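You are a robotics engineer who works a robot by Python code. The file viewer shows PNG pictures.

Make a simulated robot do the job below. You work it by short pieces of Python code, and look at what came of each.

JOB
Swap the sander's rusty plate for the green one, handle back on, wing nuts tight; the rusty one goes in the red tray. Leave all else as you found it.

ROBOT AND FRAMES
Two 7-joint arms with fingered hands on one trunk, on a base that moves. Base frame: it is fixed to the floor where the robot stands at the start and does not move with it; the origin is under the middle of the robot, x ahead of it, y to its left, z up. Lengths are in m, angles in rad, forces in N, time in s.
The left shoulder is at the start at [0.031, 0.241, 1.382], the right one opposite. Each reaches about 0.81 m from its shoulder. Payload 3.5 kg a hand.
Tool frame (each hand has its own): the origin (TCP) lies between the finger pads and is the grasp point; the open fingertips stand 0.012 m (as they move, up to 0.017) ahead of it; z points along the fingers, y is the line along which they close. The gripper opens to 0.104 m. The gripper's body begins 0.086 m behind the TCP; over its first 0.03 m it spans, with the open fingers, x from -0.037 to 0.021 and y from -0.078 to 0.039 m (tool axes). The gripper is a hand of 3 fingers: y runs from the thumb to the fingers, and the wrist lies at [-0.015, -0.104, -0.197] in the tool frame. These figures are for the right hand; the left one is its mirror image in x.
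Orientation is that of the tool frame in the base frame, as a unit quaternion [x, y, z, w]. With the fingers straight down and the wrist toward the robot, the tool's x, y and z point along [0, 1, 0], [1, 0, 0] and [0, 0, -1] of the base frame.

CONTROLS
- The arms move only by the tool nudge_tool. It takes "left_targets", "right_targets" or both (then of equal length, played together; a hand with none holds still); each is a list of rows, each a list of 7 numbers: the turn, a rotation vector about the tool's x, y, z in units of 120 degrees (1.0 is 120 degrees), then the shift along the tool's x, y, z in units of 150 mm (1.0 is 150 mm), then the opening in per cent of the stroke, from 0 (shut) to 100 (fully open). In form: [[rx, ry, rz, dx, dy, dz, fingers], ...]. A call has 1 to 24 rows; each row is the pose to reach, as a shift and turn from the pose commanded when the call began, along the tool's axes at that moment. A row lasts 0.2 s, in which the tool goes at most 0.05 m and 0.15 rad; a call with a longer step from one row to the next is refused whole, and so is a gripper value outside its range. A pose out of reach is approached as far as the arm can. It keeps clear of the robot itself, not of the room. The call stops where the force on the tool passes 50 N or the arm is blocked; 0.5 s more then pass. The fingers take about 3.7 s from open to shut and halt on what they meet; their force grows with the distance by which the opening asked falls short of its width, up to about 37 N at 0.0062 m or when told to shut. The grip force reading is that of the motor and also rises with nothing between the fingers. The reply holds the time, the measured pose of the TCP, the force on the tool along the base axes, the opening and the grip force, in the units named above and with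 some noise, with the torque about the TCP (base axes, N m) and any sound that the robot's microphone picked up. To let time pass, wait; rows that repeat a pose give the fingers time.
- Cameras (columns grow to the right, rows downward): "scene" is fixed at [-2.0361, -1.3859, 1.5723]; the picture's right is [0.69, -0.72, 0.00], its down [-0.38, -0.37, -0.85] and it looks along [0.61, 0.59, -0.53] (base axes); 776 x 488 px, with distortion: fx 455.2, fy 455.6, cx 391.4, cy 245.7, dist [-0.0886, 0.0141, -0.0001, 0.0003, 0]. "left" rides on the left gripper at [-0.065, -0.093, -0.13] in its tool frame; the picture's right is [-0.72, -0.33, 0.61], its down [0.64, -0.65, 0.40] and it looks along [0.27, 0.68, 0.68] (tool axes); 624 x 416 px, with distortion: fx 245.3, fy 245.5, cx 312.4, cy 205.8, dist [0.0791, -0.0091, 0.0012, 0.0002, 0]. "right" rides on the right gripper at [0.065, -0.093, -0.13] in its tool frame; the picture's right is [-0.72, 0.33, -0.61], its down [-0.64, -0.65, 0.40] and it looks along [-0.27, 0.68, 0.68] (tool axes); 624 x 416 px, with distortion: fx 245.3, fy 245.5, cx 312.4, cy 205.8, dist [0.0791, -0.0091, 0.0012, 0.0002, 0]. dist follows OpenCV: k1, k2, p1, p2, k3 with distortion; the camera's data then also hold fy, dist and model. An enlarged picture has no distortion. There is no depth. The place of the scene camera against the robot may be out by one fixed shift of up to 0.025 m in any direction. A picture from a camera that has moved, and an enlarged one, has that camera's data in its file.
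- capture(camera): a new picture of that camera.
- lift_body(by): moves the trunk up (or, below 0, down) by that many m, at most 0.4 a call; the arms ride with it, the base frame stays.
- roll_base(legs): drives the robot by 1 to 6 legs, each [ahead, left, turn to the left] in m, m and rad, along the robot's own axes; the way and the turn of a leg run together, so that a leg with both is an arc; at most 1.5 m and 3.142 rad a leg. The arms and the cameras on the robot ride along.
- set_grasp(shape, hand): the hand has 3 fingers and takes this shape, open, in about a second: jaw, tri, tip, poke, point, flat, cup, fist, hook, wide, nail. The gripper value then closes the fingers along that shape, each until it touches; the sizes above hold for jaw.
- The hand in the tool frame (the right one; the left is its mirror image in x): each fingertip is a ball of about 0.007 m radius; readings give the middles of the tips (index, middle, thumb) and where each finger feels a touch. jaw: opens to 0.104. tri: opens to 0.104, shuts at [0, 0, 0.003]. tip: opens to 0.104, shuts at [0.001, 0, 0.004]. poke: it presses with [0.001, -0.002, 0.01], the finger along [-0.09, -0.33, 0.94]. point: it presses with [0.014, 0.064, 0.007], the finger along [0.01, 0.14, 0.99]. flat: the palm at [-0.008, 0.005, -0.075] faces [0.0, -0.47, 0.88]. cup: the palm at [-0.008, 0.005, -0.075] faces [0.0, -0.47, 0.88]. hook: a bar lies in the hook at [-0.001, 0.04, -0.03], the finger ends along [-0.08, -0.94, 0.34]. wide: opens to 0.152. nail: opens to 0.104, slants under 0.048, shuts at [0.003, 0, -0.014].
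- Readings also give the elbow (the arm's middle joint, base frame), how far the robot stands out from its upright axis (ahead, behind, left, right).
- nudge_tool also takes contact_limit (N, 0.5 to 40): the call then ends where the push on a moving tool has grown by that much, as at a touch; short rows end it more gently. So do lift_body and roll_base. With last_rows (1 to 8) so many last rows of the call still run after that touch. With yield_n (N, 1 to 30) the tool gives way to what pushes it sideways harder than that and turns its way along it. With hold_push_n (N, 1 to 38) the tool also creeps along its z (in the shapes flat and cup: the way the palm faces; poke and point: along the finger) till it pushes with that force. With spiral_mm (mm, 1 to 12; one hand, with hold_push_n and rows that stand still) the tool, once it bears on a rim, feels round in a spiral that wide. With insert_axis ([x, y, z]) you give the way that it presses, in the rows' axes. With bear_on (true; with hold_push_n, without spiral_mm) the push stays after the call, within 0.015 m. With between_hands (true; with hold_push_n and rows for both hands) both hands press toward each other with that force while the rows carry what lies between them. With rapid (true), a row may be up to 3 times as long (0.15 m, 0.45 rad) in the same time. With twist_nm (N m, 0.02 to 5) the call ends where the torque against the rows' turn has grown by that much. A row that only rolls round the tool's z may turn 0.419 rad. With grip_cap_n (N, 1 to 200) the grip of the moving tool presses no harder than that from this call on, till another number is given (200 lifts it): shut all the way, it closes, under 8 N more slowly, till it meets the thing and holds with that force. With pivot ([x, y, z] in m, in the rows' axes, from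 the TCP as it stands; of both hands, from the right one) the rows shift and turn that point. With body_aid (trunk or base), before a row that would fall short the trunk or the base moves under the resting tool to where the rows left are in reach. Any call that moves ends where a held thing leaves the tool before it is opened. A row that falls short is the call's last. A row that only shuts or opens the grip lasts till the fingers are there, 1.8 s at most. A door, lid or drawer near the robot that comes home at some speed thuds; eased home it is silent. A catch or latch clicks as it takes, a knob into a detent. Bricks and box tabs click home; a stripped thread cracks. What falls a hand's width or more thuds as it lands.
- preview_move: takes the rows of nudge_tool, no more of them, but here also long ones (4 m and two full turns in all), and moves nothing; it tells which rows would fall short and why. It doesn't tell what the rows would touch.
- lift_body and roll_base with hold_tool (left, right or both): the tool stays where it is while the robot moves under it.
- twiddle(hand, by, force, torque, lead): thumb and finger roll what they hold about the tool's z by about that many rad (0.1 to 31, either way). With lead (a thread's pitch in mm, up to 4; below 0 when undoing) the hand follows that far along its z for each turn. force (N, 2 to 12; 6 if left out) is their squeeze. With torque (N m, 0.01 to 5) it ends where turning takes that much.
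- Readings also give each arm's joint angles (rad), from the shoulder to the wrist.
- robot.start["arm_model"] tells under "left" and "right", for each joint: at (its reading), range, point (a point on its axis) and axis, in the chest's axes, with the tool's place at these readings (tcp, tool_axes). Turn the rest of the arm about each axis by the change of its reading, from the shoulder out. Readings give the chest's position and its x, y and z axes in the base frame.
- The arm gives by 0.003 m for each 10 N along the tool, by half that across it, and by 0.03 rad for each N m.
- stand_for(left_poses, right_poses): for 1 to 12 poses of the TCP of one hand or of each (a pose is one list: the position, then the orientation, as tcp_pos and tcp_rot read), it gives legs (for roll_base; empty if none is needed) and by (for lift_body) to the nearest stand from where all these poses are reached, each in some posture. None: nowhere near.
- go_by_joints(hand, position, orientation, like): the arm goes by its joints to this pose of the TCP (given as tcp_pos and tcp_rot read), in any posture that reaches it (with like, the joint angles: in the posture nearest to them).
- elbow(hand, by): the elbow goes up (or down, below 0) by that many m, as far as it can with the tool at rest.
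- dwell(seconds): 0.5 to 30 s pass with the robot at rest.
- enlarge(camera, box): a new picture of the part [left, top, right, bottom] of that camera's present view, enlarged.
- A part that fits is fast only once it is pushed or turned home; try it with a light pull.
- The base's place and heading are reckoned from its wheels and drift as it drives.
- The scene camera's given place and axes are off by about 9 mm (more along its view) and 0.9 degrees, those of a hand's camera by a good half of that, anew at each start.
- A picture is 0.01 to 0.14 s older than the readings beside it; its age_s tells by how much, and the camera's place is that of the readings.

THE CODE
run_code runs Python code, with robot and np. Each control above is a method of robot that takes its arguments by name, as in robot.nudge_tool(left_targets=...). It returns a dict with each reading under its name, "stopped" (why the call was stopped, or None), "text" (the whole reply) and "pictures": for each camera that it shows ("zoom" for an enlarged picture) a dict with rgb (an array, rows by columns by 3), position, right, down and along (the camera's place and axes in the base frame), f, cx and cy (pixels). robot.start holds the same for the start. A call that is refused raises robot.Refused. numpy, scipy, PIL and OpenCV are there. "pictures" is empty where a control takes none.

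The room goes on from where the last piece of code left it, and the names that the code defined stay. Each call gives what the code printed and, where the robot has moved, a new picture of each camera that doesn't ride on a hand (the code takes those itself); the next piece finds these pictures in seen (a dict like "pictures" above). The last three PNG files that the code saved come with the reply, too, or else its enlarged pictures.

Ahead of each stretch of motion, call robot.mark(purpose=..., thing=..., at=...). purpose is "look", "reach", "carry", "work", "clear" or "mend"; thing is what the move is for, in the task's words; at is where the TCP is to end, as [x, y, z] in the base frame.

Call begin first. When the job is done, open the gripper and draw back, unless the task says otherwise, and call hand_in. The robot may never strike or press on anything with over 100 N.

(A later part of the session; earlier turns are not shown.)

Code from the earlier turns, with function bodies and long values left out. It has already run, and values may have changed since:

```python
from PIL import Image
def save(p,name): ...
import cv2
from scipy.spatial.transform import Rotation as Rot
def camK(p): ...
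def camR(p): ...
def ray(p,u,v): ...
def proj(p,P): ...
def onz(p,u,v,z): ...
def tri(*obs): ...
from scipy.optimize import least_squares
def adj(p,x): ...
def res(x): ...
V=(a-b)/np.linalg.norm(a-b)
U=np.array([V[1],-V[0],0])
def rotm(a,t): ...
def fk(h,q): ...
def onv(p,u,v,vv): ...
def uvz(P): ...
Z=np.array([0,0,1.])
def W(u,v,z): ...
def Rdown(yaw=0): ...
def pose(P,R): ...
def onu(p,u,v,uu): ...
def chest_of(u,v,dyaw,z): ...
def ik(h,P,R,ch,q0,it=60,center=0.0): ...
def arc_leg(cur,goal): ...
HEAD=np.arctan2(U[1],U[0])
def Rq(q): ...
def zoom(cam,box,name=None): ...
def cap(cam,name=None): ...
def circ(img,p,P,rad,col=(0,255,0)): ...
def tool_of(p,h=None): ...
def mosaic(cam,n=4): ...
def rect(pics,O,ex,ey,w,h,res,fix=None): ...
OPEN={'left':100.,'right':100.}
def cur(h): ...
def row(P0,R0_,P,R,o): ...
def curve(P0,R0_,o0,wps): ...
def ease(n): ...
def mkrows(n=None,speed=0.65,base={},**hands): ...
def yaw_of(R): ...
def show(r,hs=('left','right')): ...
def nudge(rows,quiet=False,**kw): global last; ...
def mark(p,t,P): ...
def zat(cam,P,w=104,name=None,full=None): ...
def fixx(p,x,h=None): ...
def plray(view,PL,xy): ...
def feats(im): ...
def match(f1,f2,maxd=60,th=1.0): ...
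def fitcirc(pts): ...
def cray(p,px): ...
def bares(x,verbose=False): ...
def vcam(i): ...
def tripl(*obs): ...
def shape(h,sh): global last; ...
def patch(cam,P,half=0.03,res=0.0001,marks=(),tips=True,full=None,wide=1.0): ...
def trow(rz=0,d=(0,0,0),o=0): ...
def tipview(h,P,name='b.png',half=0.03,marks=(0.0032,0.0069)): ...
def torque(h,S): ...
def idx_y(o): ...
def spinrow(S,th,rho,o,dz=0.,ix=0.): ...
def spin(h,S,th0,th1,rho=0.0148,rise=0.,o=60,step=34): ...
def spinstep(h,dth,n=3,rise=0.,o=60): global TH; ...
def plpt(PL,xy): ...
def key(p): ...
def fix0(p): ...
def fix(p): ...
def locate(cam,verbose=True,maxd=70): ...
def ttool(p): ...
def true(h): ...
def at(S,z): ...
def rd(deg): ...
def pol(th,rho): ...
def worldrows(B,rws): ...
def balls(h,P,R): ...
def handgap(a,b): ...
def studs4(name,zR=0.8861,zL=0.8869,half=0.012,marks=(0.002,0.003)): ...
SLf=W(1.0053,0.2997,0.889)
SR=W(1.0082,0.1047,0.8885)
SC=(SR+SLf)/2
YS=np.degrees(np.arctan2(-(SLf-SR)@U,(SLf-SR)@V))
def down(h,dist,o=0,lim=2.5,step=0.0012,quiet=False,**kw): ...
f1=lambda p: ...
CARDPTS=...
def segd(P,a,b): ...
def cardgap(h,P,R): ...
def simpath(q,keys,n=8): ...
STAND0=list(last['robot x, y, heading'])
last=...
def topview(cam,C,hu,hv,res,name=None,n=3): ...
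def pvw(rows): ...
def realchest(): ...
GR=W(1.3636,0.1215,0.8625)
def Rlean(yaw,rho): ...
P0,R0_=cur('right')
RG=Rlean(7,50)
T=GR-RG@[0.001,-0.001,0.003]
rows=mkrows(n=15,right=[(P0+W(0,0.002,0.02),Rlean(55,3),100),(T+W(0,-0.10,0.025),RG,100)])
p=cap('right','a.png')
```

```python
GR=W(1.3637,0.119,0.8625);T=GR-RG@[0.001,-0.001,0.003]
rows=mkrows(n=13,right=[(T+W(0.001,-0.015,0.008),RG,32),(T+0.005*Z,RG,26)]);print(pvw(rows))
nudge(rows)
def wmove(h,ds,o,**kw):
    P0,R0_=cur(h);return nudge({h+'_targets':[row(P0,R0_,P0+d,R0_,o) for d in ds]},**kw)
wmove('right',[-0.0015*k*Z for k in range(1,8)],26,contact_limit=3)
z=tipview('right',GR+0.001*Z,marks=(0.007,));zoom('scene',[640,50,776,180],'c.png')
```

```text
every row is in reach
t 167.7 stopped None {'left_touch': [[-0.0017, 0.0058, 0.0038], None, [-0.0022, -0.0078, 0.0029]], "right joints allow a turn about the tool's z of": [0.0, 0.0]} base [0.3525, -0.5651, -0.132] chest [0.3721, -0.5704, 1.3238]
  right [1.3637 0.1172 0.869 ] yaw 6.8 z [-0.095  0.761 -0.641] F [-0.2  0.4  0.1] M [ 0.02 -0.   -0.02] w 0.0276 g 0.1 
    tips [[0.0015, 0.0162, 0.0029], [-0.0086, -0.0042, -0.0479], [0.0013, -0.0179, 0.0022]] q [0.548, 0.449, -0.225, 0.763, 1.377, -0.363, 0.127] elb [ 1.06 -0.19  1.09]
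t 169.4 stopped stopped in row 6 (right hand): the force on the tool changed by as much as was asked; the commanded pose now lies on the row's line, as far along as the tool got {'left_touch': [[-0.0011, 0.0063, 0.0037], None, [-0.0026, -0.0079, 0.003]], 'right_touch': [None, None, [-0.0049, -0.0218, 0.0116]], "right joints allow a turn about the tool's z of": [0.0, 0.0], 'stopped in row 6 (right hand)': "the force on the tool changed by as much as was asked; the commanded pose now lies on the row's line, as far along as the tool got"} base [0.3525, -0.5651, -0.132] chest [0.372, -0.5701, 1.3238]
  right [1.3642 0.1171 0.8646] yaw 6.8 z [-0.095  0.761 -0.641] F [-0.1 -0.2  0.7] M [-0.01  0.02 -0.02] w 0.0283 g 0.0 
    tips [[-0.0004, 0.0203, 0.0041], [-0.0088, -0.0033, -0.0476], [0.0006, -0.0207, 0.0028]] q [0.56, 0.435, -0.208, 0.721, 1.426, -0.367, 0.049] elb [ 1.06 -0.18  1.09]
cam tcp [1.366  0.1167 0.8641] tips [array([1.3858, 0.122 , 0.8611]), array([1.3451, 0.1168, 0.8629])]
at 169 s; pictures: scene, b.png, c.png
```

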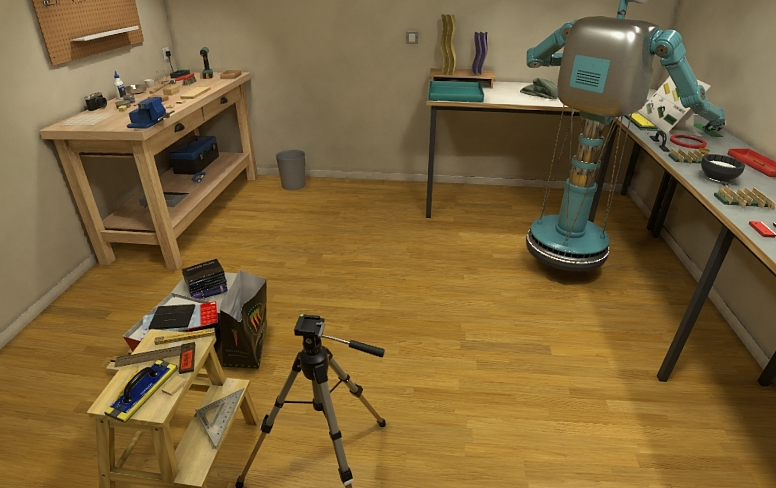

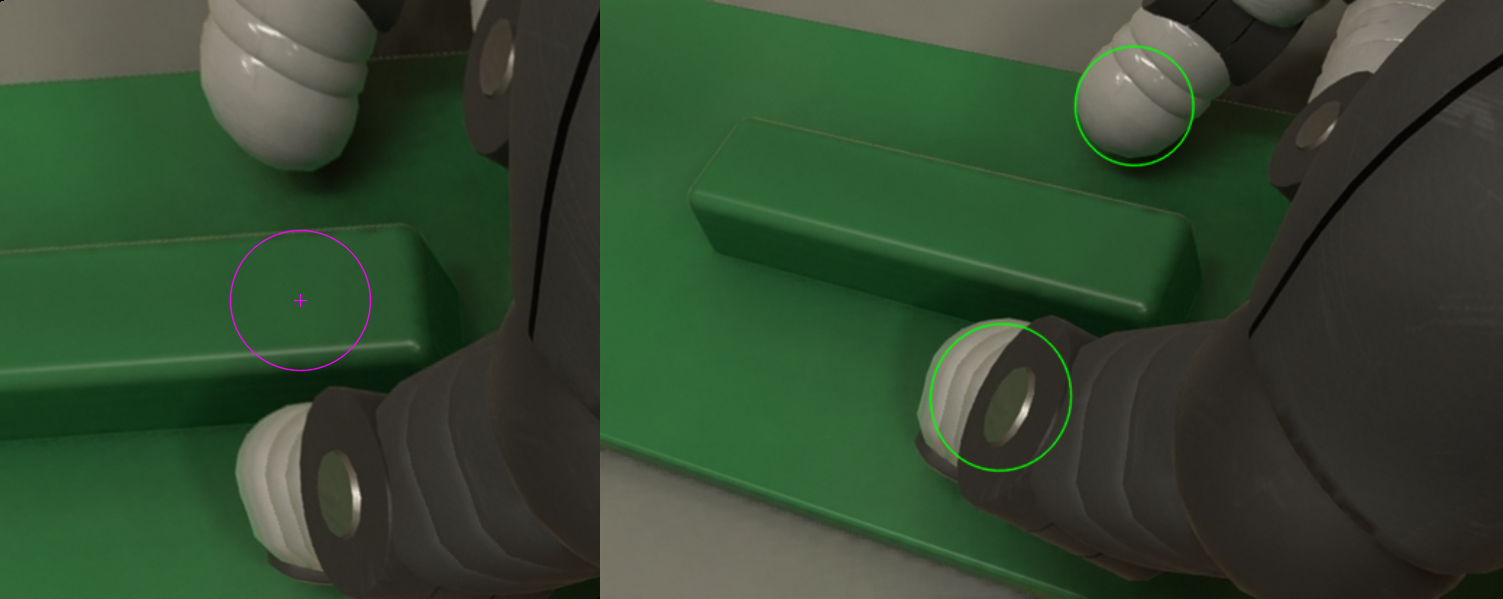

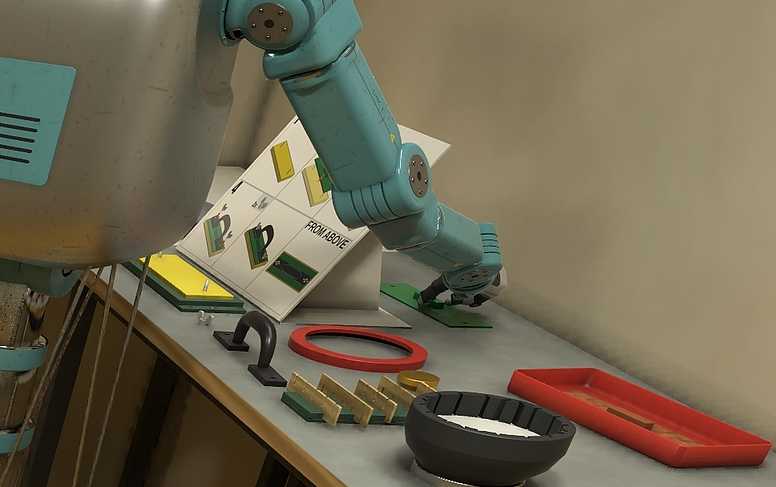

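```python
P0,_=cur('right');DV=W(0.008,-0.215,0)
mark('work','green plate',P0+DV)
wmove('right',[0.0003*Z]*3,0,grip_cap_n=16)
if last['right_grasp_force']>8 and last['right_gripper_width']>0.004:
    wmove('right',[DV*k+0.0007*Z*min(1,5*k) for k in ease(14)],0)
p=cap('right','a.png');print(uvz(fix(p)['position']));topview('right',W(1.35,-0.08,0.8535),0.14,0.2,0.0004,'b.png');zoom('scene',[640,50,776,180],'c.png')
```

```text
t 171.8 stopped None {'left_mean force': [0.05, 0.08, 0.1], 'left_touch': [[-0.0015, 0.0045, 0.0048], None, [-0.0014, -0.0094, 0.0035]], 'right_mean force': [-0.57, 0.4, 0.08], 'right_touch': [[0.001, 0.0052, 0.0047], None, [0.0002, -0.0084, 0.0041]], "right joints allow a turn about the tool's z of": [0.0, 0.0]} base [0.3525, -0.5651, -0.132] chest [0.3721, -0.5702, 1.3238]
  right [1.364  0.1169 0.8645] yaw 6.8 z [-0.095  0.761 -0.641] F [-1.4  0.  -1. ] M [-0.01 -0.01 -0.02] w 0.0101 g 7.2 
    tips [[0.0012, 0.01, 0.0042], [-0.0087, -0.003, -0.0556], [0.0006, -0.0137, 0.0033]] q [0.559, 0.436, -0.209, 0.724, 1.421, -0.367, 0.054] elb [ 1.06 -0.18  1.09]
[1.2824 0.047  0.997 ]
at 172 s; pictures: scene, a.png, b.png, c.png
```

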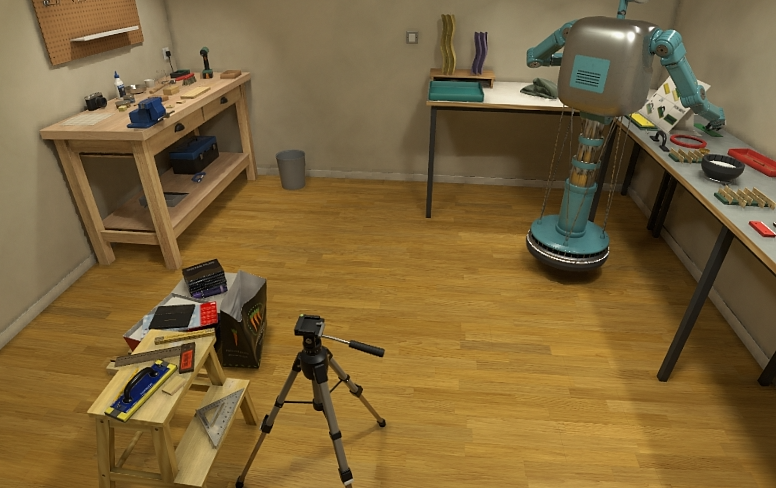

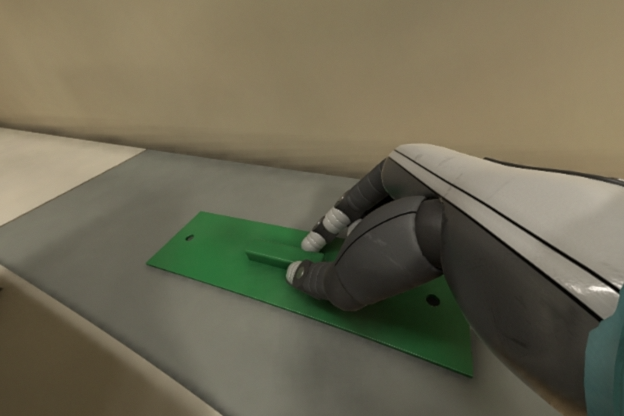

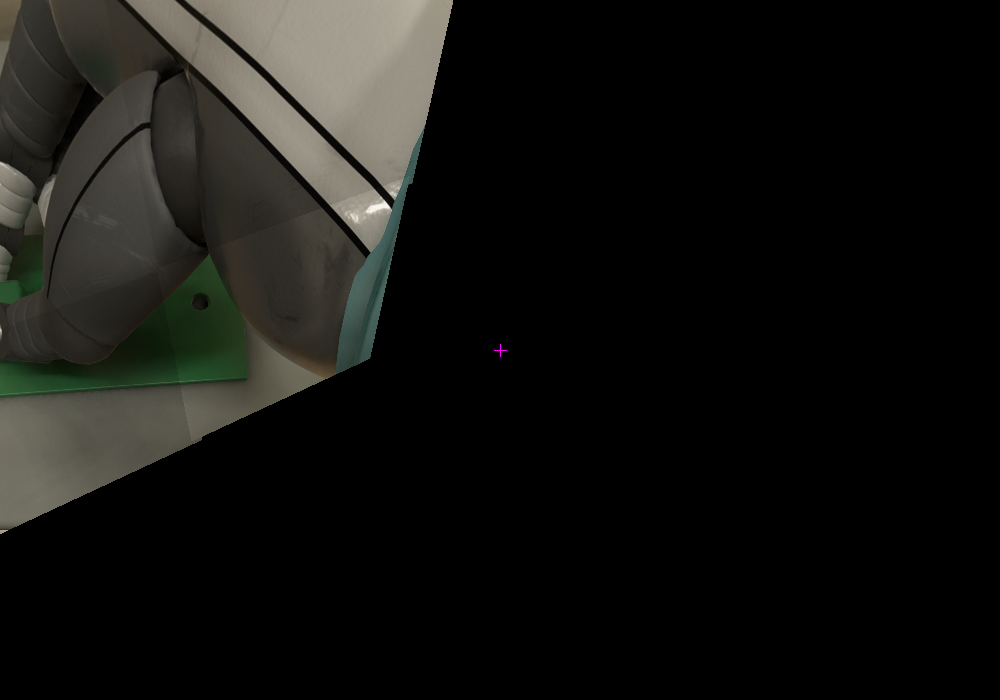

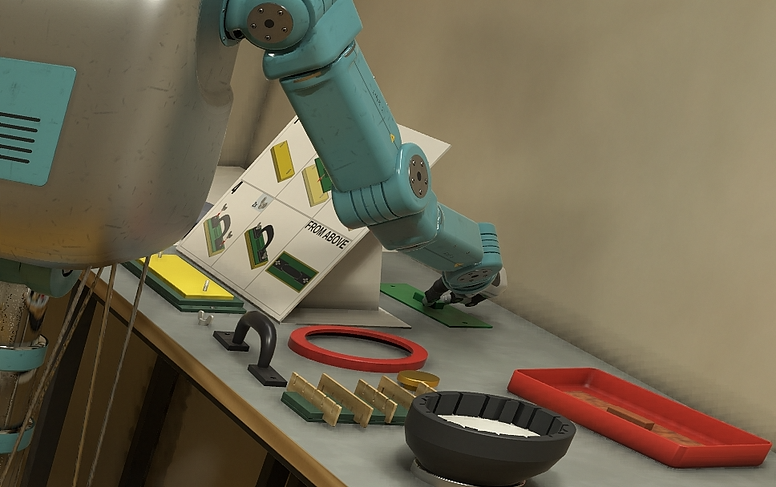

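```python
wmove('right',[0*Z]+[DV*k+0.0007*Z*min(1,5*k) for k in ease(14)],0,grip_cap_n=18)
p=cap('right','a.png');print(uvz(fix(p)['position']));topview('right',W(1.35,-0.08,0.8535),0.14,0.2,0.0004,'b.png');zoom('scene',[640,50,776,180],'c.png')
```

```text
t 175.5 stopped None {'left_touch': [[-0.0022, 0.0056, 0.004], None, [-0.0018, -0.0086, 0.0029]], 'right_touch': [[0.0015, 0.0064, 0.0039], None, [0.0006, -0.0078, 0.0035]], "right joints allow a turn about the tool's z of": [0.0, -0.175]} base [0.3525, -0.5651, -0.132] chest [0.3728, -0.5702, 1.325]
  right [ 1.3729 -0.0984  0.8638] yaw 6.8 z [-0.095  0.761 -0.641] F [-0.5  0.4 -1.3] M [ 0.02 -0.01  0.03] w 0.0106 g 7.6 
    tips [[0.0011, 0.0111, 0.0033], [-0.0085, -0.0023, -0.0598], [0.0006, -0.0137, 0.0033]] q [0.169, 0.67, 0.183, 0.86, 1.792, -0.667, -0.328] elb [ 1.04 -0.31  1.1 ]
[ 1.2914 -0.1689  0.9966]
at 175 s; pictures: scene, a.png, b.png, c.png
```

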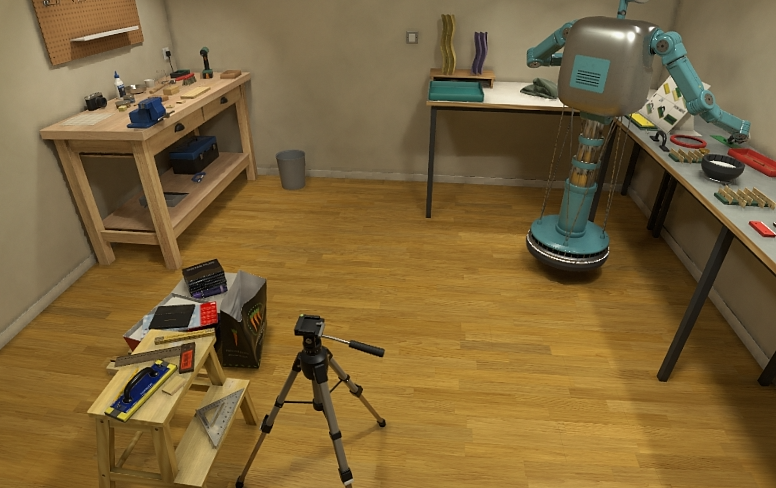

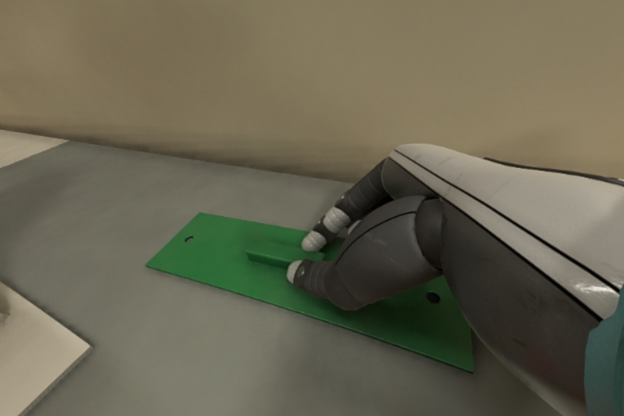

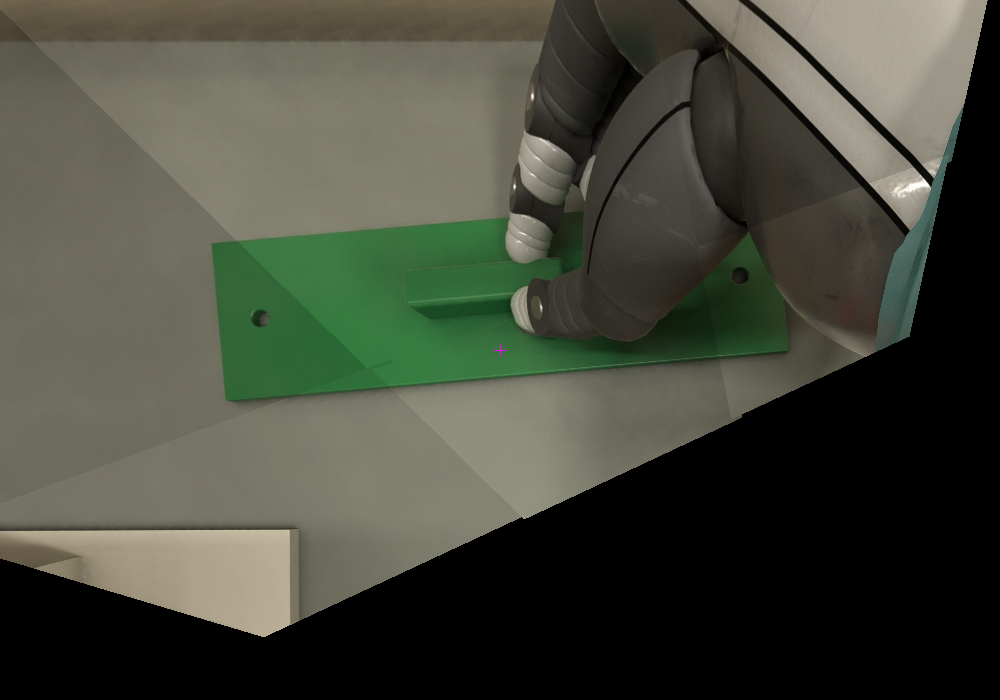

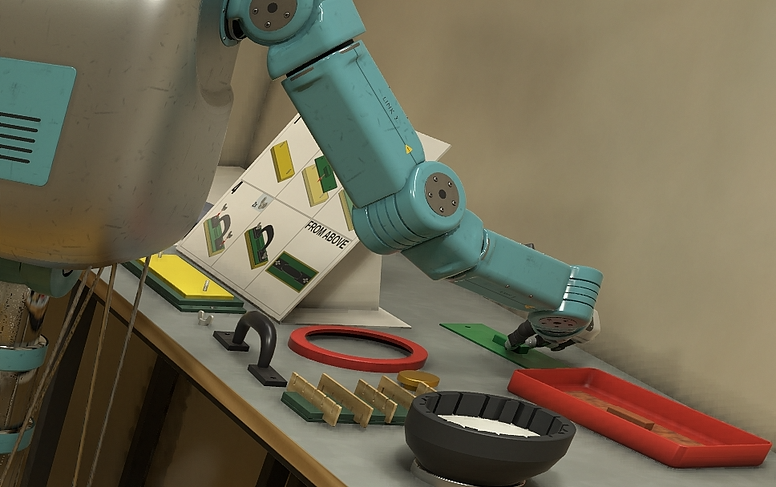

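```python
GC=W(1.3723,-0.079,0.8525);R=rd(5.1);T=at(GC,0.8655)+R@[0.0005,0,0]
mark('reach','green plate',T)
wmove('right',[0*Z,0.001*Z],26,quiet=True)
P0,R0_=cur('right')
rows=mkrows(n=11,right=[(P0+W(0,0.002,0.012),Rlean(6.5,42),35),(T+0.022*Z,R,70)]);print(pvw(rows),min(cardgap('right',*w) for w in worldrows((P0,R0_),rows['right_targets'])))
nudge(rows,quiet=True);shape('right','jaw')
p=cap('right','a.png');print(uvz(fix(p)['position']));topview('right',GC,0.07,0.14,0.0002,'b.png');zoom('scene',[640,50,776,180],'c.png')
```

```text
every row is in reach 0.05933453838967439
t 180.6 stopped None {'left_touch': [[-0.0019, 0.0049, 0.0038], None, [-0.0008, -0.009, 0.0025]]} base [0.3525, -0.5651, -0.132] chest [0.3733, -0.569, 1.3239]
  right [ 1.3713 -0.0786  0.8868] yaw 5.5 z [ 0.001 -0.002 -1.   ] F [-0.  -0.2  0.3] M [ 0.02 -0.01  0.01] w 0.0915 g 0.0 
    tips [[0.0056, 0.0577, 0.0022], [-0.0104, 0.0515, 0.0035], [-0.0008, -0.0586, 0.0008]] q [0.33, 0.803, -0.309, 1.384, 0.339, -1.056, 0.916] elb [ 1.07 -0.3   1.12]
[ 1.2744 -0.0248  1.0167]
at 182 s; pictures: scene, a.png, b.png, c.png
```

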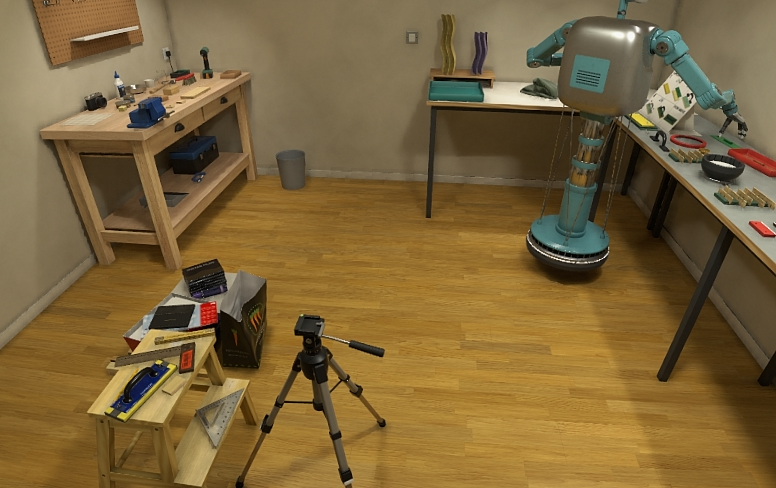

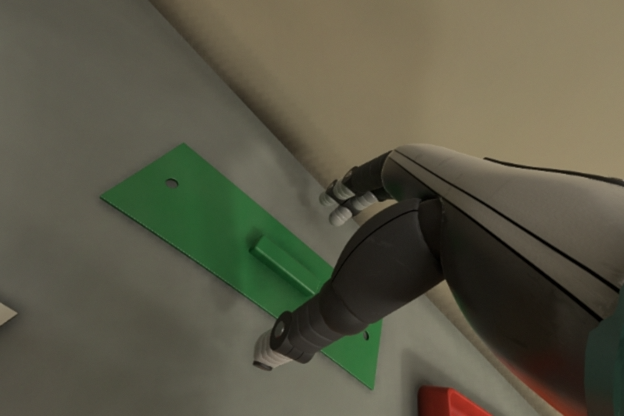

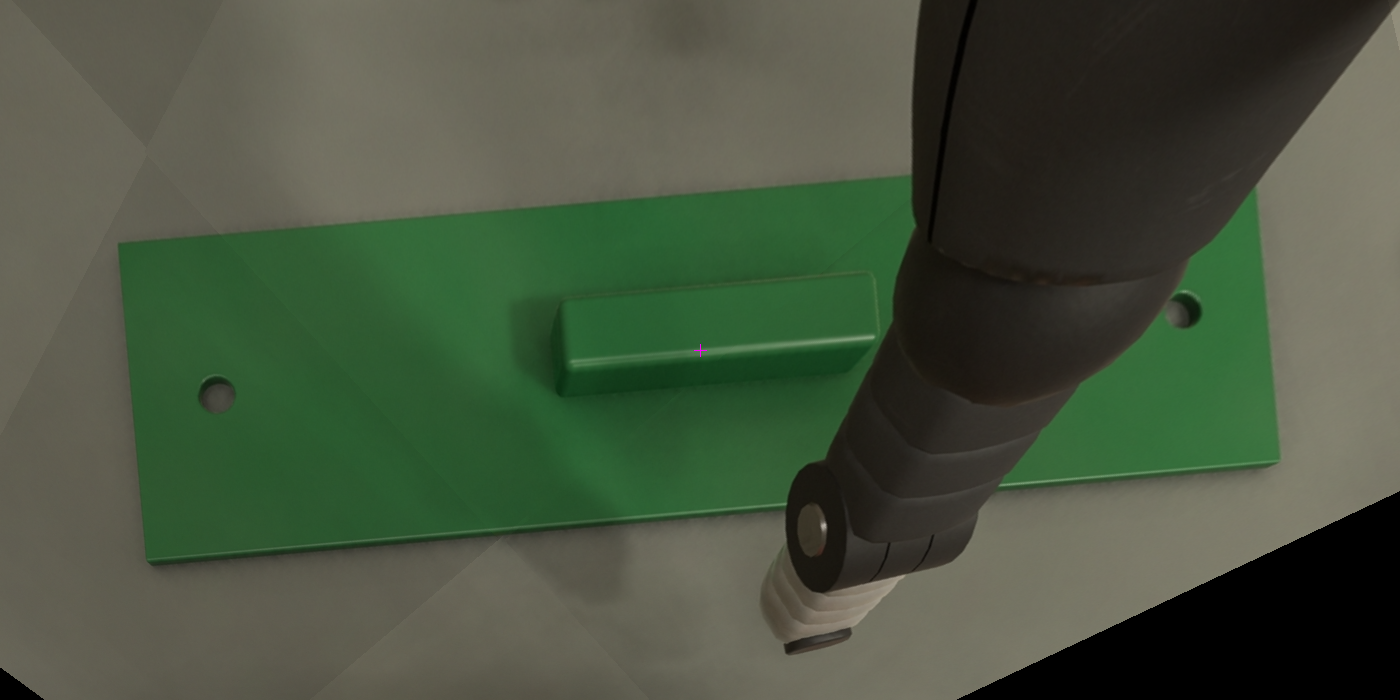

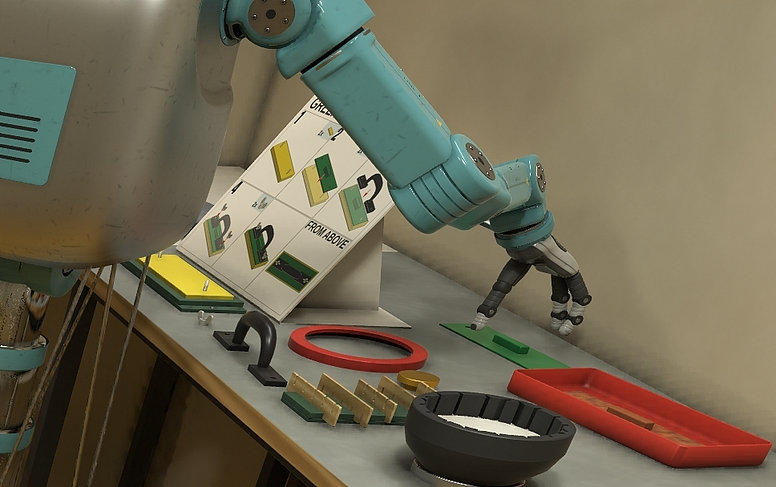

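```python
R=rd(5.0);T=at(W(1.3722,-0.079,0),0.8695)+R@[0.0003,0.0003,0]
nudge(mkrows(n=8,right=[(T,R,24)]),quiet=True)
down('right',0.008,o=24,lim=3,step=0.0015)
mark('carry','green plate',at(SC,0.885))
nudge({'right_targets':[trow(0,(0,0,-0.0002),0)]*4},grip_cap_n=18)
if last['right_grasp_force']>6 and last['right_gripper_width']>0.004:
    nudge({'right_targets':[trow(0,(0,0,-z_),0) for z_ in (0.002,0.006,0.012,0.018)]})
p=cap('right','a.png');zoom('scene',[690,105,770,160],'c.png')
```

```text
t 187.7 stopped stopped in row 6 (right hand): the force on the tool changed by as much as was asked; the commanded pose now lies on the row's line, as far along as the tool got {'left_touch': [[-0.0027, 0.0068, 0.0034], None, [-0.0017, -0.0082, 0.0036]], 'right_touch': [None, None, [0.0047, -0.0241, 0.0123]], "right joints allow a turn about the tool's z of": [1.396, -1.396], 'stopped in row 6 (right hand)': "the force on the tool changed by as much as was asked; the commanded pose now lies on the row's line, as far along as the tool got"} base [0.3525, -0.5651, -0.132] chest [0.3732, -0.5689, 1.3239]
  right [ 1.3724 -0.0788  0.8648] yaw 4.9 z [ 0.002 -0.001 -1.   ] F [ 0.7 -0.7  1. ] M [-0.03 -0.01 -0.02] w 0.0251 g 0.1 
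    tips [[0.0063, 0.0186, 0.0039], [-0.0116, 0.0199, 0.0034], [0.0001, -0.0203, 0.0031]] q [0.34, 0.764, -0.321, 1.307, 0.307, -1.0, 0.918] elb [ 1.07 -0.29  1.12]
t 189.9 stopped None {'left_mean force': [0.2, -0.15, -0.42], 'left_touch': [[-0.002, 0.0076, 0.0042], None, [-0.0007, -0.0079, 0.003]], 'right_mean force': [-0.45, -0.11, 0.18], 'right_touch': [[0.0071, 0.0036, 0.0029], [-0.0115, 0.005, 0.0039], [0.0013, -0.0098, 0.002]], "right joints allow a turn about the tool's z of": [1.396, -1.396]} base [0.3525, -0.5651, -0.132] chest [0.3732, -0.569, 1.3239]
  right [ 1.3722 -0.0785  0.8644] yaw 4.9 z [ 0.004 -0.001 -1.   ] F [-0.4 -0.5 -0.1] M [-0.01 -0.02  0.01] w 0.0088 g 18.4 
    tips [[0.0073, 0.0085, 0.0042], [-0.0108, 0.0087, 0.0035], [0.0011, -0.0149, 0.0019]] q [0.337, 0.766, -0.321, 1.311, 0.304, -1.0, 0.922] elb [ 1.07 -0.29  1.12]
t 191.2 stopped None {'left_touch': [[-0.0015, 0.0064, 0.0042], None, [-0.0007, -0.0076, 0.0032]], 'right_touch': [[0.0068, 0.0041, 0.0045], [-0.011, 0.0038, 0.0039], [0.0003, -0.0102, 0.0014]], "right joints allow a turn about the tool's z of": [1.396, -1.396]} base [0.3525, -0.5651, -0.132] chest [0.3735, -0.5693, 1.3239]
  right [ 1.3733 -0.0793  0.8829] yaw 4.9 z [ 0.002 -0.001 -1.   ] F [ 0.1 -0.2 -3.6] M [-0.    0.01 -0.03] w 0.0088 g 18.3 
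    tips [[0.0073, 0.0085, 0.0042], [-0.0108, 0.0087, 0.0035], [0.0011, -0.0149, 0.0019]] q [0.332, 0.792, -0.305, 1.372, 0.326, -1.052, 0.92] elb [ 1.07 -0.29  1.12]
at 191 s; pictures: scene, a.png, c.png
```

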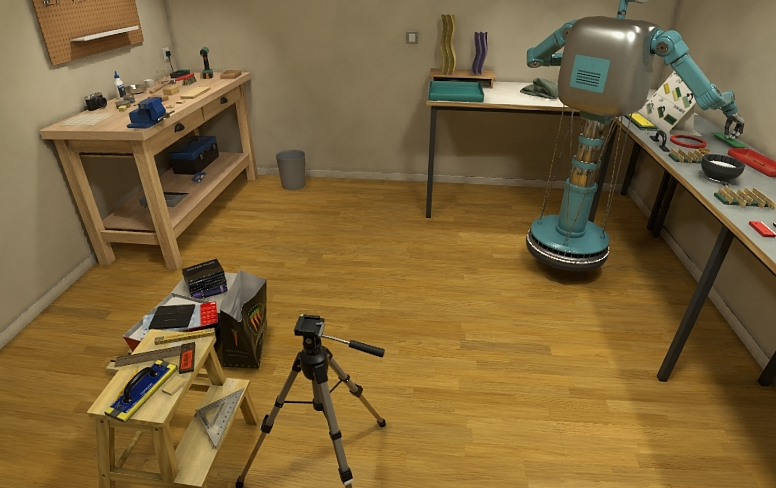

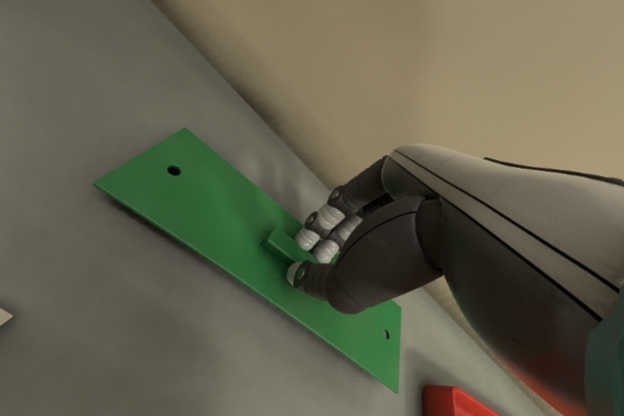

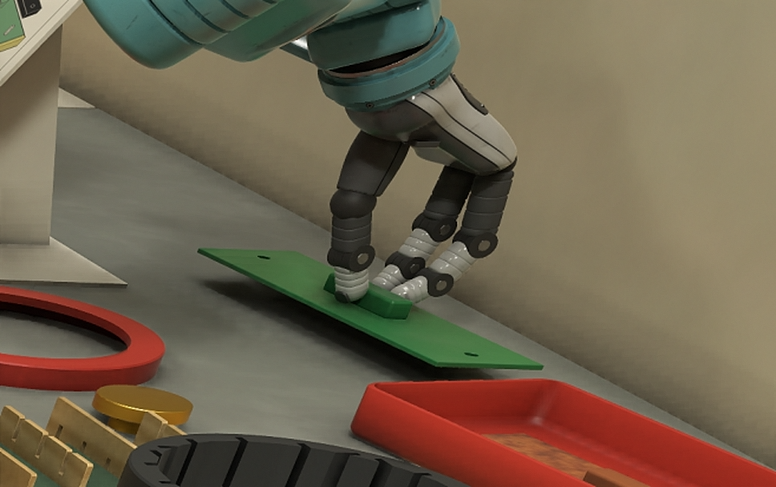

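```python
P0,R0_=cur('right')
rows=mkrows(n=13,right=[(W(1.368,-0.12,0.912),rd(5),0),(W(1.30,-0.19,0.932),rd(4),0),(W(1.19,-0.22,0.945),rd(3),0)]);pv=pvw(rows);print(pv,min(cardgap('right',*w) for w in worldrows((P0,R0_),rows['right_targets'])))
if pv.startswith('every'):
    nudge(rows)
    G=W(0.585,0.135,0);leg=arc_leg(last['robot x, y, heading'],[G[0],G[1],STAND0[2]]);print(leg)
    if last['stopped'] is None:
        last=robot.roll_base(legs=[leg],hold_tool='right');show(last)
print(uvz(np.r_[last['robot x, y, heading'][:2],0]),np.degrees(last['robot x, y, heading'][2]-HEAD))
cap('right','a.png');save(locate('left'),'b.png')
```

```text
every row is in reach 0.06280256598340625
t 194.2 stopped None {'left_touch': [[-0.0023, 0.007, 0.0034], None, [-0.0008, -0.0076, 0.0025]], 'right_touch': [[0.0066, 0.0042, 0.0034], [-0.0106, 0.0049, 0.0041], [0.0012, -0.0101, 0.0025]], "right joints allow a turn about the tool's z of": [0.873, -4.189]} base [0.3525, -0.5651, -0.132] chest [0.3718, -0.5699, 1.3235]
  right [ 1.1901 -0.2195  0.947 ] yaw 3.1 z [ 0.002  0.006 -1.   ] F [ 0.1 -0.2 -2.8] M [-0.02 -0.01 -0.01] w 0.0094 g 17.7 
    tips [[0.0066, 0.0084, 0.0032], [-0.0108, 0.0087, 0.0035], [0.0011, -0.0149, 0.0019]] q [-0.881, 0.864, 0.485, 2.309, 0.298, -1.154, 1.187] elb [ 0.94 -0.47  1.19]
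[0.005867655634865191, 0.22133261149336786, -0.773]
t 201.1 stopped None {'left_touch': [[-0.0012, 0.0072, 0.0039], None, [-0.0015, -0.0067, 0.0029]], 'right_touch': [[0.0048, 0.005, 0.0042], [-0.0112, 0.0039, 0.0038], [0.0001, -0.0088, 0.0019]]} base [0.4646, -0.3874, -0.893] chest [0.473, -0.4014, 1.3233]
  left [0.9683 0.3735 0.9602] yaw -19.2 z [-0.006 -0.003 -1.   ] F [ 0.5 -0.4 -0.1] M [-0.03 -0.   -0.01] w 0.008 g 12.2 
    tips [[-0.0008, 0.0113, 0.0035], [0.0083, -0.0035, -0.0581], [-0.001, -0.0123, 0.0027]] q [0.234, 0.993, -0.592, 2.227, 0.583, -1.091, 0.567] elb [0.67 0.61 1.15]
  right [ 1.1952 -0.219   0.9452] yaw 3.5 z [-0.003  0.003 -1.   ] F [ 0.1 -0.2 -3.8] M [-0.04 -0.06  0.01] w 0.0089 g 18.0 
    tips [[0.0035, 0.0097, 0.0038], [-0.0108, 0.0087, 0.0035], [0.0004, -0.0139, 0.0007]] q [0.745, 0.653, -0.569, 1.21, 0.728, -0.986, 0.178] elb [ 0.82 -0.28  1.15]
[0.5906 0.1309 0.    ] 1.1515941002835353
left n 358 cor [ 0.0003 -0.0013  0.0014] [-0.0028  0.001   0.0004] sd 0.0006 true tcp [0.9684 0.373  0.9603] yaw -19.09 z [-0.0055 -0.006  -1.    ] read [0.9683 0.3735 0.9602]
at 201 s; pictures: scene, a.png, b.png
```

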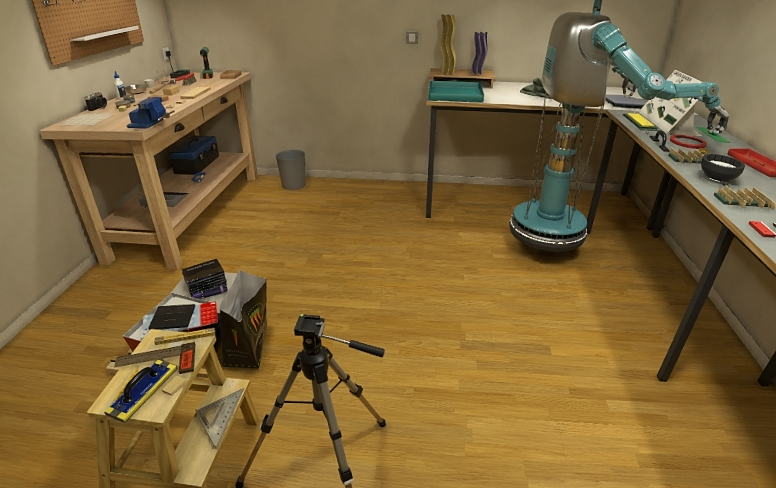

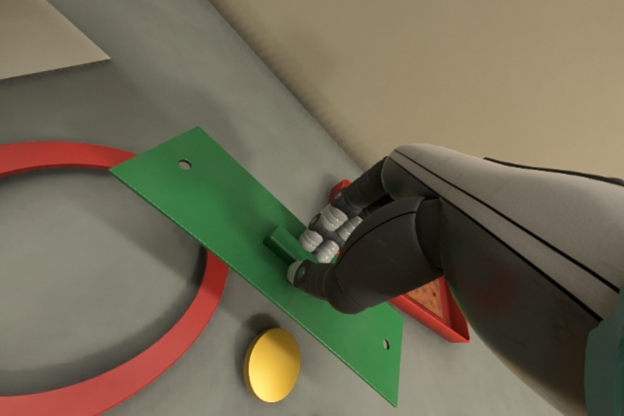

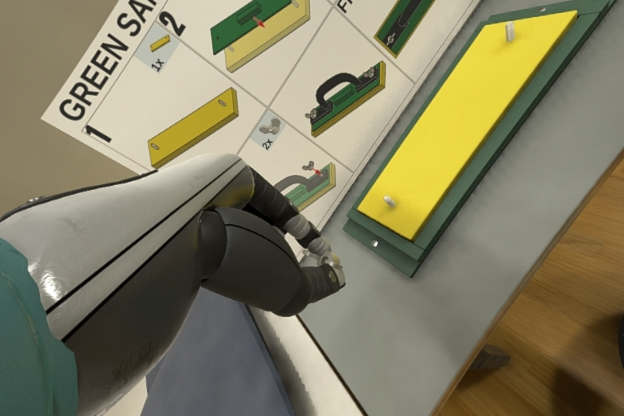

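```python
ims=[patch('left',at(S,zz),half=0.012,res=0.00004,marks=(0.002,0.003))[0] for S,zz in((SLf,0.8863),(SR,0.8856))];Image.fromarray(np.hstack(ims)).save('a.png')
p=cap('right');PLM=np.array([[0.1143,0.032,0],[0.1143,-0.032,0],[-0.1143,-0.032,0],[-0.1143,0.032,0],[0.0975,0,0],[-0.0975,0,0]])
def pnp(p,M,px,x0):
    T,R=ttool(p);f=fix(p)
    s=least_squares(lambda x:(proj(f,(Rot.from_rotvec(x[:3]).apply(M)+x[3:])@R.T+T)-px).ravel(),x0);return s.x,np.sqrt(np.mean(s.fun**2))
xin,e=pnp(p,PLM,np.array([(198,126),(109,169),(396,405),(403,319),(184.5,164),(387,344)]),[0,0,0,0,0,0.012]);print(np.degrees(xin[:3]),xin[3:],e)
R=rd(YS+np.degrees(xin[2]));T=at(SC,0.912)-R@[xin[3],xin[4],0]
P0,R0_=cur('right')
rows=mkrows(n=20,right=[(W(1.06,-0.13,0.955),rd(4),0),(W(1.012,0.12,0.93),R,0),(T,R,0)]);pv=pvw(rows);print(pv,min(cardgap('right',*w) for w in worldrows((P0,R0_),rows['right_targets'])))
print(min(np.linalg.norm(CARDPTS-(P+R_@(c+[0,0,0.014])),axis=1).min() for P,R_ in worldrows((P0,R0_),rows['right_targets']) for c in PLM))
nudge(rows);save(locate('right'),'b.png');save(locate('left'),'c.png')
```

```text
[ 2.2482 -0.5266  3.7973] [ 0.0006 -0.0012  0.0138] 0.6472375480746205
every row is in reach 0.05563899639821724
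0.04176508891954807
t 205.6 stopped None {'left_touch': [[-0.0014, 0.0073, 0.0036], None, [-0.0013, -0.0072, 0.0031]], 'right_touch': [[0.0047, 0.0043, 0.003], [-0.0115, 0.0053, 0.0032], [-0.001, -0.0096, 0.0015]], "right joints allow a turn about the tool's z of": [0.349, -2.443]} base [0.4647, -0.3874, -0.893] chest [0.473, -0.4011, 1.3236]
  right [1.0096 0.2016 0.9116] yaw 4.9 z [ 0.006  0.    -1.   ] F [-0.3  0.6 -3.6] M [ 0.01 -0.05  0.02] w 0.0096 g 18.1 
    tips [[0.005, 0.0083, 0.0028], [-0.0107, 0.0106, 0.0034], [-0.0009, -0.0153, 0.0018]] q [0.546, -0.035, -1.086, 1.567, -0.136, -1.494, 1.037] elb [ 0.79 -0.07  1.06]
right n 168 cor [-0.0005  0.0014  0.0004] [-0.0031  0.0004 -0.0008] sd 0.0007 true tcp [1.0071 0.2006 0.9114] yaw 4.85 z [ 0.0051 -0.0019 -1.    ] read [1.0096 0.2016 0.9116]
left n 298 cor [ 0.0007 -0.0011  0.0016] [-0.0028  0.001   0.0006] sd 0.0007 true tcp [0.9685 0.3732 0.9608] yaw -19.08 z [-0.0054 -0.0057 -1.    ] read [0.9684 0.3737 0.9606]
at 206 s; pictures: scene, a.png, b.png, c.png
```

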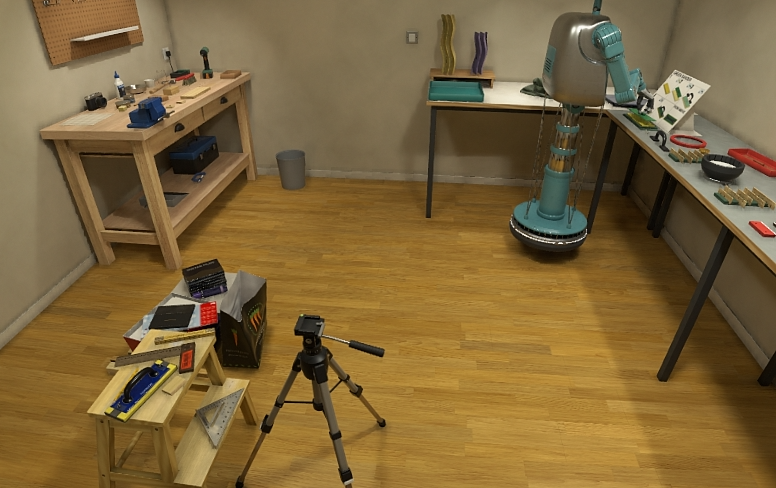

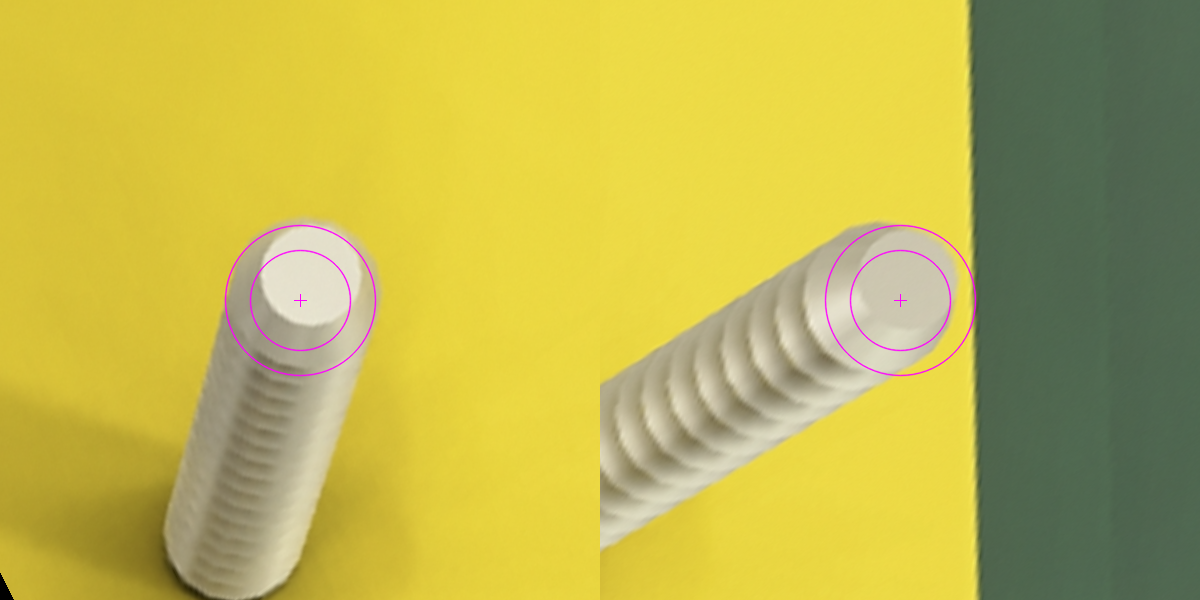

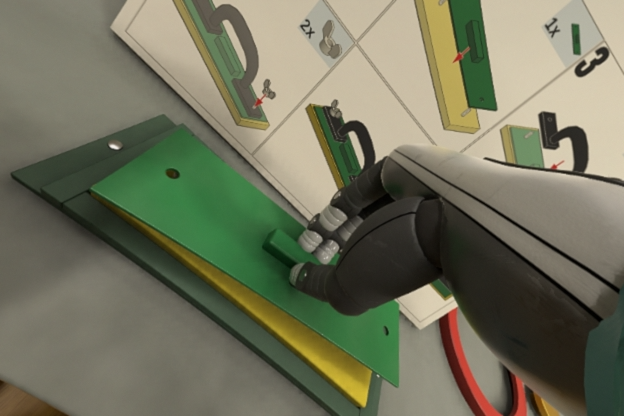

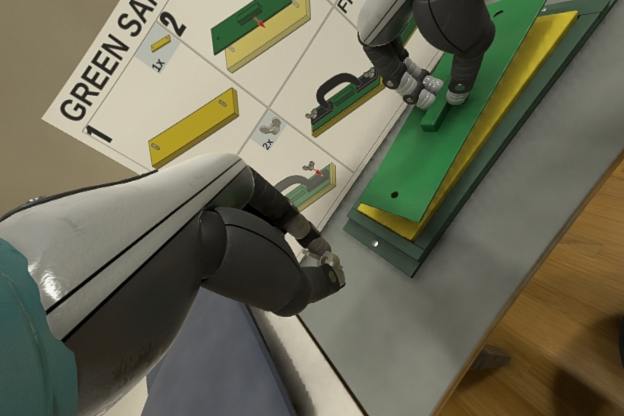

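```python
from scipy.ndimage import map_coordinates,gaussian_filter,gaussian_filter1d
SLf=W(1.0060,0.2992,0.889);SR=W(1.0091,0.1042,0.8885);SC=(SR+SLf)/2;YS=np.degrees(np.arctan2(-(SLf-SR)@U,(SLf-SR)@V))
def line(a,b,n): a=np.array(a,float);b=np.array(b,float);t=np.linspace(0.06,0.94,n)[:,None];return np.c_[a+t*(b-a),np.tile((b-a)/np.linalg.norm(b-a),(n,1))]
def ring(c,r_,n): t=np.linspace(0,2*np.pi,n,endpoint=False);return np.c_[c[0]+r_*np.cos(t),c[1]+r_*np.sin(t),np.full(n,c[2]),-np.sin(t),np.cos(t),np.zeros(n)]
a_,b_=0.1143,0.032
PLS=np.vstack([line((a_,b_,0),(-a_,b_,0),60),line((a_,-b_,0.0028),(-a_,-b_,0.0028),60),line((-a_,b_,0),(-a_,-b_,0),20),line((a_,b_,0.001),(a_,-b_,0.001),20),ring((0.0975,0,0),0.0038,24),ring((-0.0975,0,0),0.0038,24)])
def edgefit(pics,S,P,R,ranges,chan=None,minmag=2.0):
    F=[fix(p) for p in pics];IM=[gaussian_filter((chan(p['rgb']) if chan else p['rgb']).astype(float),(0.7,0.7,0)) for p in pics]
    for rg in ranges:
        obs=[]
        for f,im in zip(F,IM):
            X=S[:,:3]@R.T+P;px=proj(f,X);tg=proj(f,X+1e-4*S[:,3:]@R.T)-px;tg/=np.linalg.norm(tg,axis=1)[:,None];nr=np.c_[-tg[:,1],tg[:,0]]
            Q=(X-f['position'])@camR(f)
            ok=(Q[:,2]>0.45*np.linalg.norm(Q,axis=1))&(px[:,0]>2)&(px[:,0]<im.shape[1]-3)&(px[:,1]>2)&(px[:,1]<im.shape[0]-3)
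            t=np.arange(-rg,rg+0.01,0.25);q=px[:,None]+t[None,:,None]*nr[:,None]
            pr=np.stack([map_coordinates(im[...,c],[q[...,1],q[...,0]],order=1,mode='nearest') for c in range(im.shape[2])],-1)
            g=np.linalg.norm(gaussian_filter1d(pr,2.5,axis=1,order=1),axis=2)*4;k=(g*np.exp(-0.5*(t/rg)**2)).argmax(1);ok&=(g[np.arange(len(k)),k]>minmag)&(k>1)&(k<len(t)-2)
            obs.append((f,S[ok,:3],(px+t[k][:,None]*nr)[ok],nr[ok]))
        def rs(x):
            R2=Rot.from_rotvec(x[:3]).as_matrix()@R;return np.concatenate([((proj(f,M@R2.T+P+x[3:])-q)*n).sum(1) for f,M,q,n in obs if len(M)])
        s=least_squares(rs,np.zeros(6),loss='cauchy',f_scale=max(0.7,rg/5),x_scale=0.001);R=Rot.from_rotvec(s.x[:3]).as_matrix()@R;P=P+s.x[3:]
    return P,R,np.median(np.abs(s.fun)),len(s.fun)
def green(im): im=im.astype(float);return (200/(1+np.exp(-((im[...,1]-im[...,0])/(im[...,1]+im[...,0]+8)-0.31)/0.03)))[...,None]
def overlay(pics,S,P,R,name):
    out=[]
    for p in pics:
        im=p['rgb'].copy()
        for x,y in proj(fix(p),S[:,:3]@R.T+P):
            if abs(x)<2000 and abs(y)<2000: cv2.circle(im,(int(round(x)),int(round(y))),1,(255,0,255),-1)
        out.append(cv2.resize(im,(624,414)))
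    while len(out)%2: out.append(out[0]*0)
    Image.fromarray(np.vstack([np.hstack(out[i:i+2]) for i in range(0,len(out),2)])).save(name)
def zbox(full,X,mg=8):
    c=proj(fix(full),X);lo=np.clip(c.min(0)-mg,0,[600,400]);hi=np.clip(c.max(0)+mg,[24,16],[624,416]);return zoom(full['cam'],[lo[0],lo[1],hi[0],hi[1]])
INH=(np.array([0.0006,-0.002,0.0135]),Rot.from_rotvec(np.radians([2,0,-2])).as_matrix())
def report(P,R,depth):
    for n,sx,S in(('L',1,SLf),('R',-1,SR)):
        h=P+R@[sx*0.0975,0,depth];print('  hole',n,'du,dv mm',(uvz(h-S)[:2]*1e3).round(2),'underside z %.4f'%h[2])
    print('  yaw %.2f'%(np.degrees(yaw_of(R))-YS),'normal',uvz(R[:,2]))
def platepose(name='a.png'):
    global INH
    fr=locate('right',False);fl=locate('left',False);T,Rt=ttool(fr);P=T+Rt@INH[0];R=Rt@INH[1]
    P,R,e0,n=edgefit([fr,fl],PLS[:160],P,R,(20,12,6,3),green,10)
    pics=[zbox(f,np.array([[sx*0.115,y,0] for y in(-.033,.033)]+[[sx*0.07,y,0] for y in(-.033,.033)])@R.T+P,3) for f in(fr,fl) for sx in(1,-1)]
    P,R,e,n=edgefit(pics,PLS,P,R,(8,5,4));overlay(pics,PLS,P,R,name)
    INH=(Rt.T@(P-T),Rt.T@R);print('fit',round(e0,2),round(e,2),n,'in hand',INH[0],np.degrees(Rot.from_matrix(INH[1]).as_rotvec()).round(2),'tcp',uvz(T));report(P,R,0.003);return P,R
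PP,PR=platepose()
```

```text
fit 0.21 1.03 262 in hand [-0.0003 -0.0017  0.0126] [ 4.99  1.43 -3.19] tcp [1.0071 0.2006 0.9114]
  hole L du,dv mm [-14.31  -2.53] underside z 0.8982
  hole R du,dv mm [ 9.65 -0.58] underside z 0.8934
  yaw 7.19 normal [-0.0842  0.0131 -0.9964]
at 206 s; pictures: a.png
```

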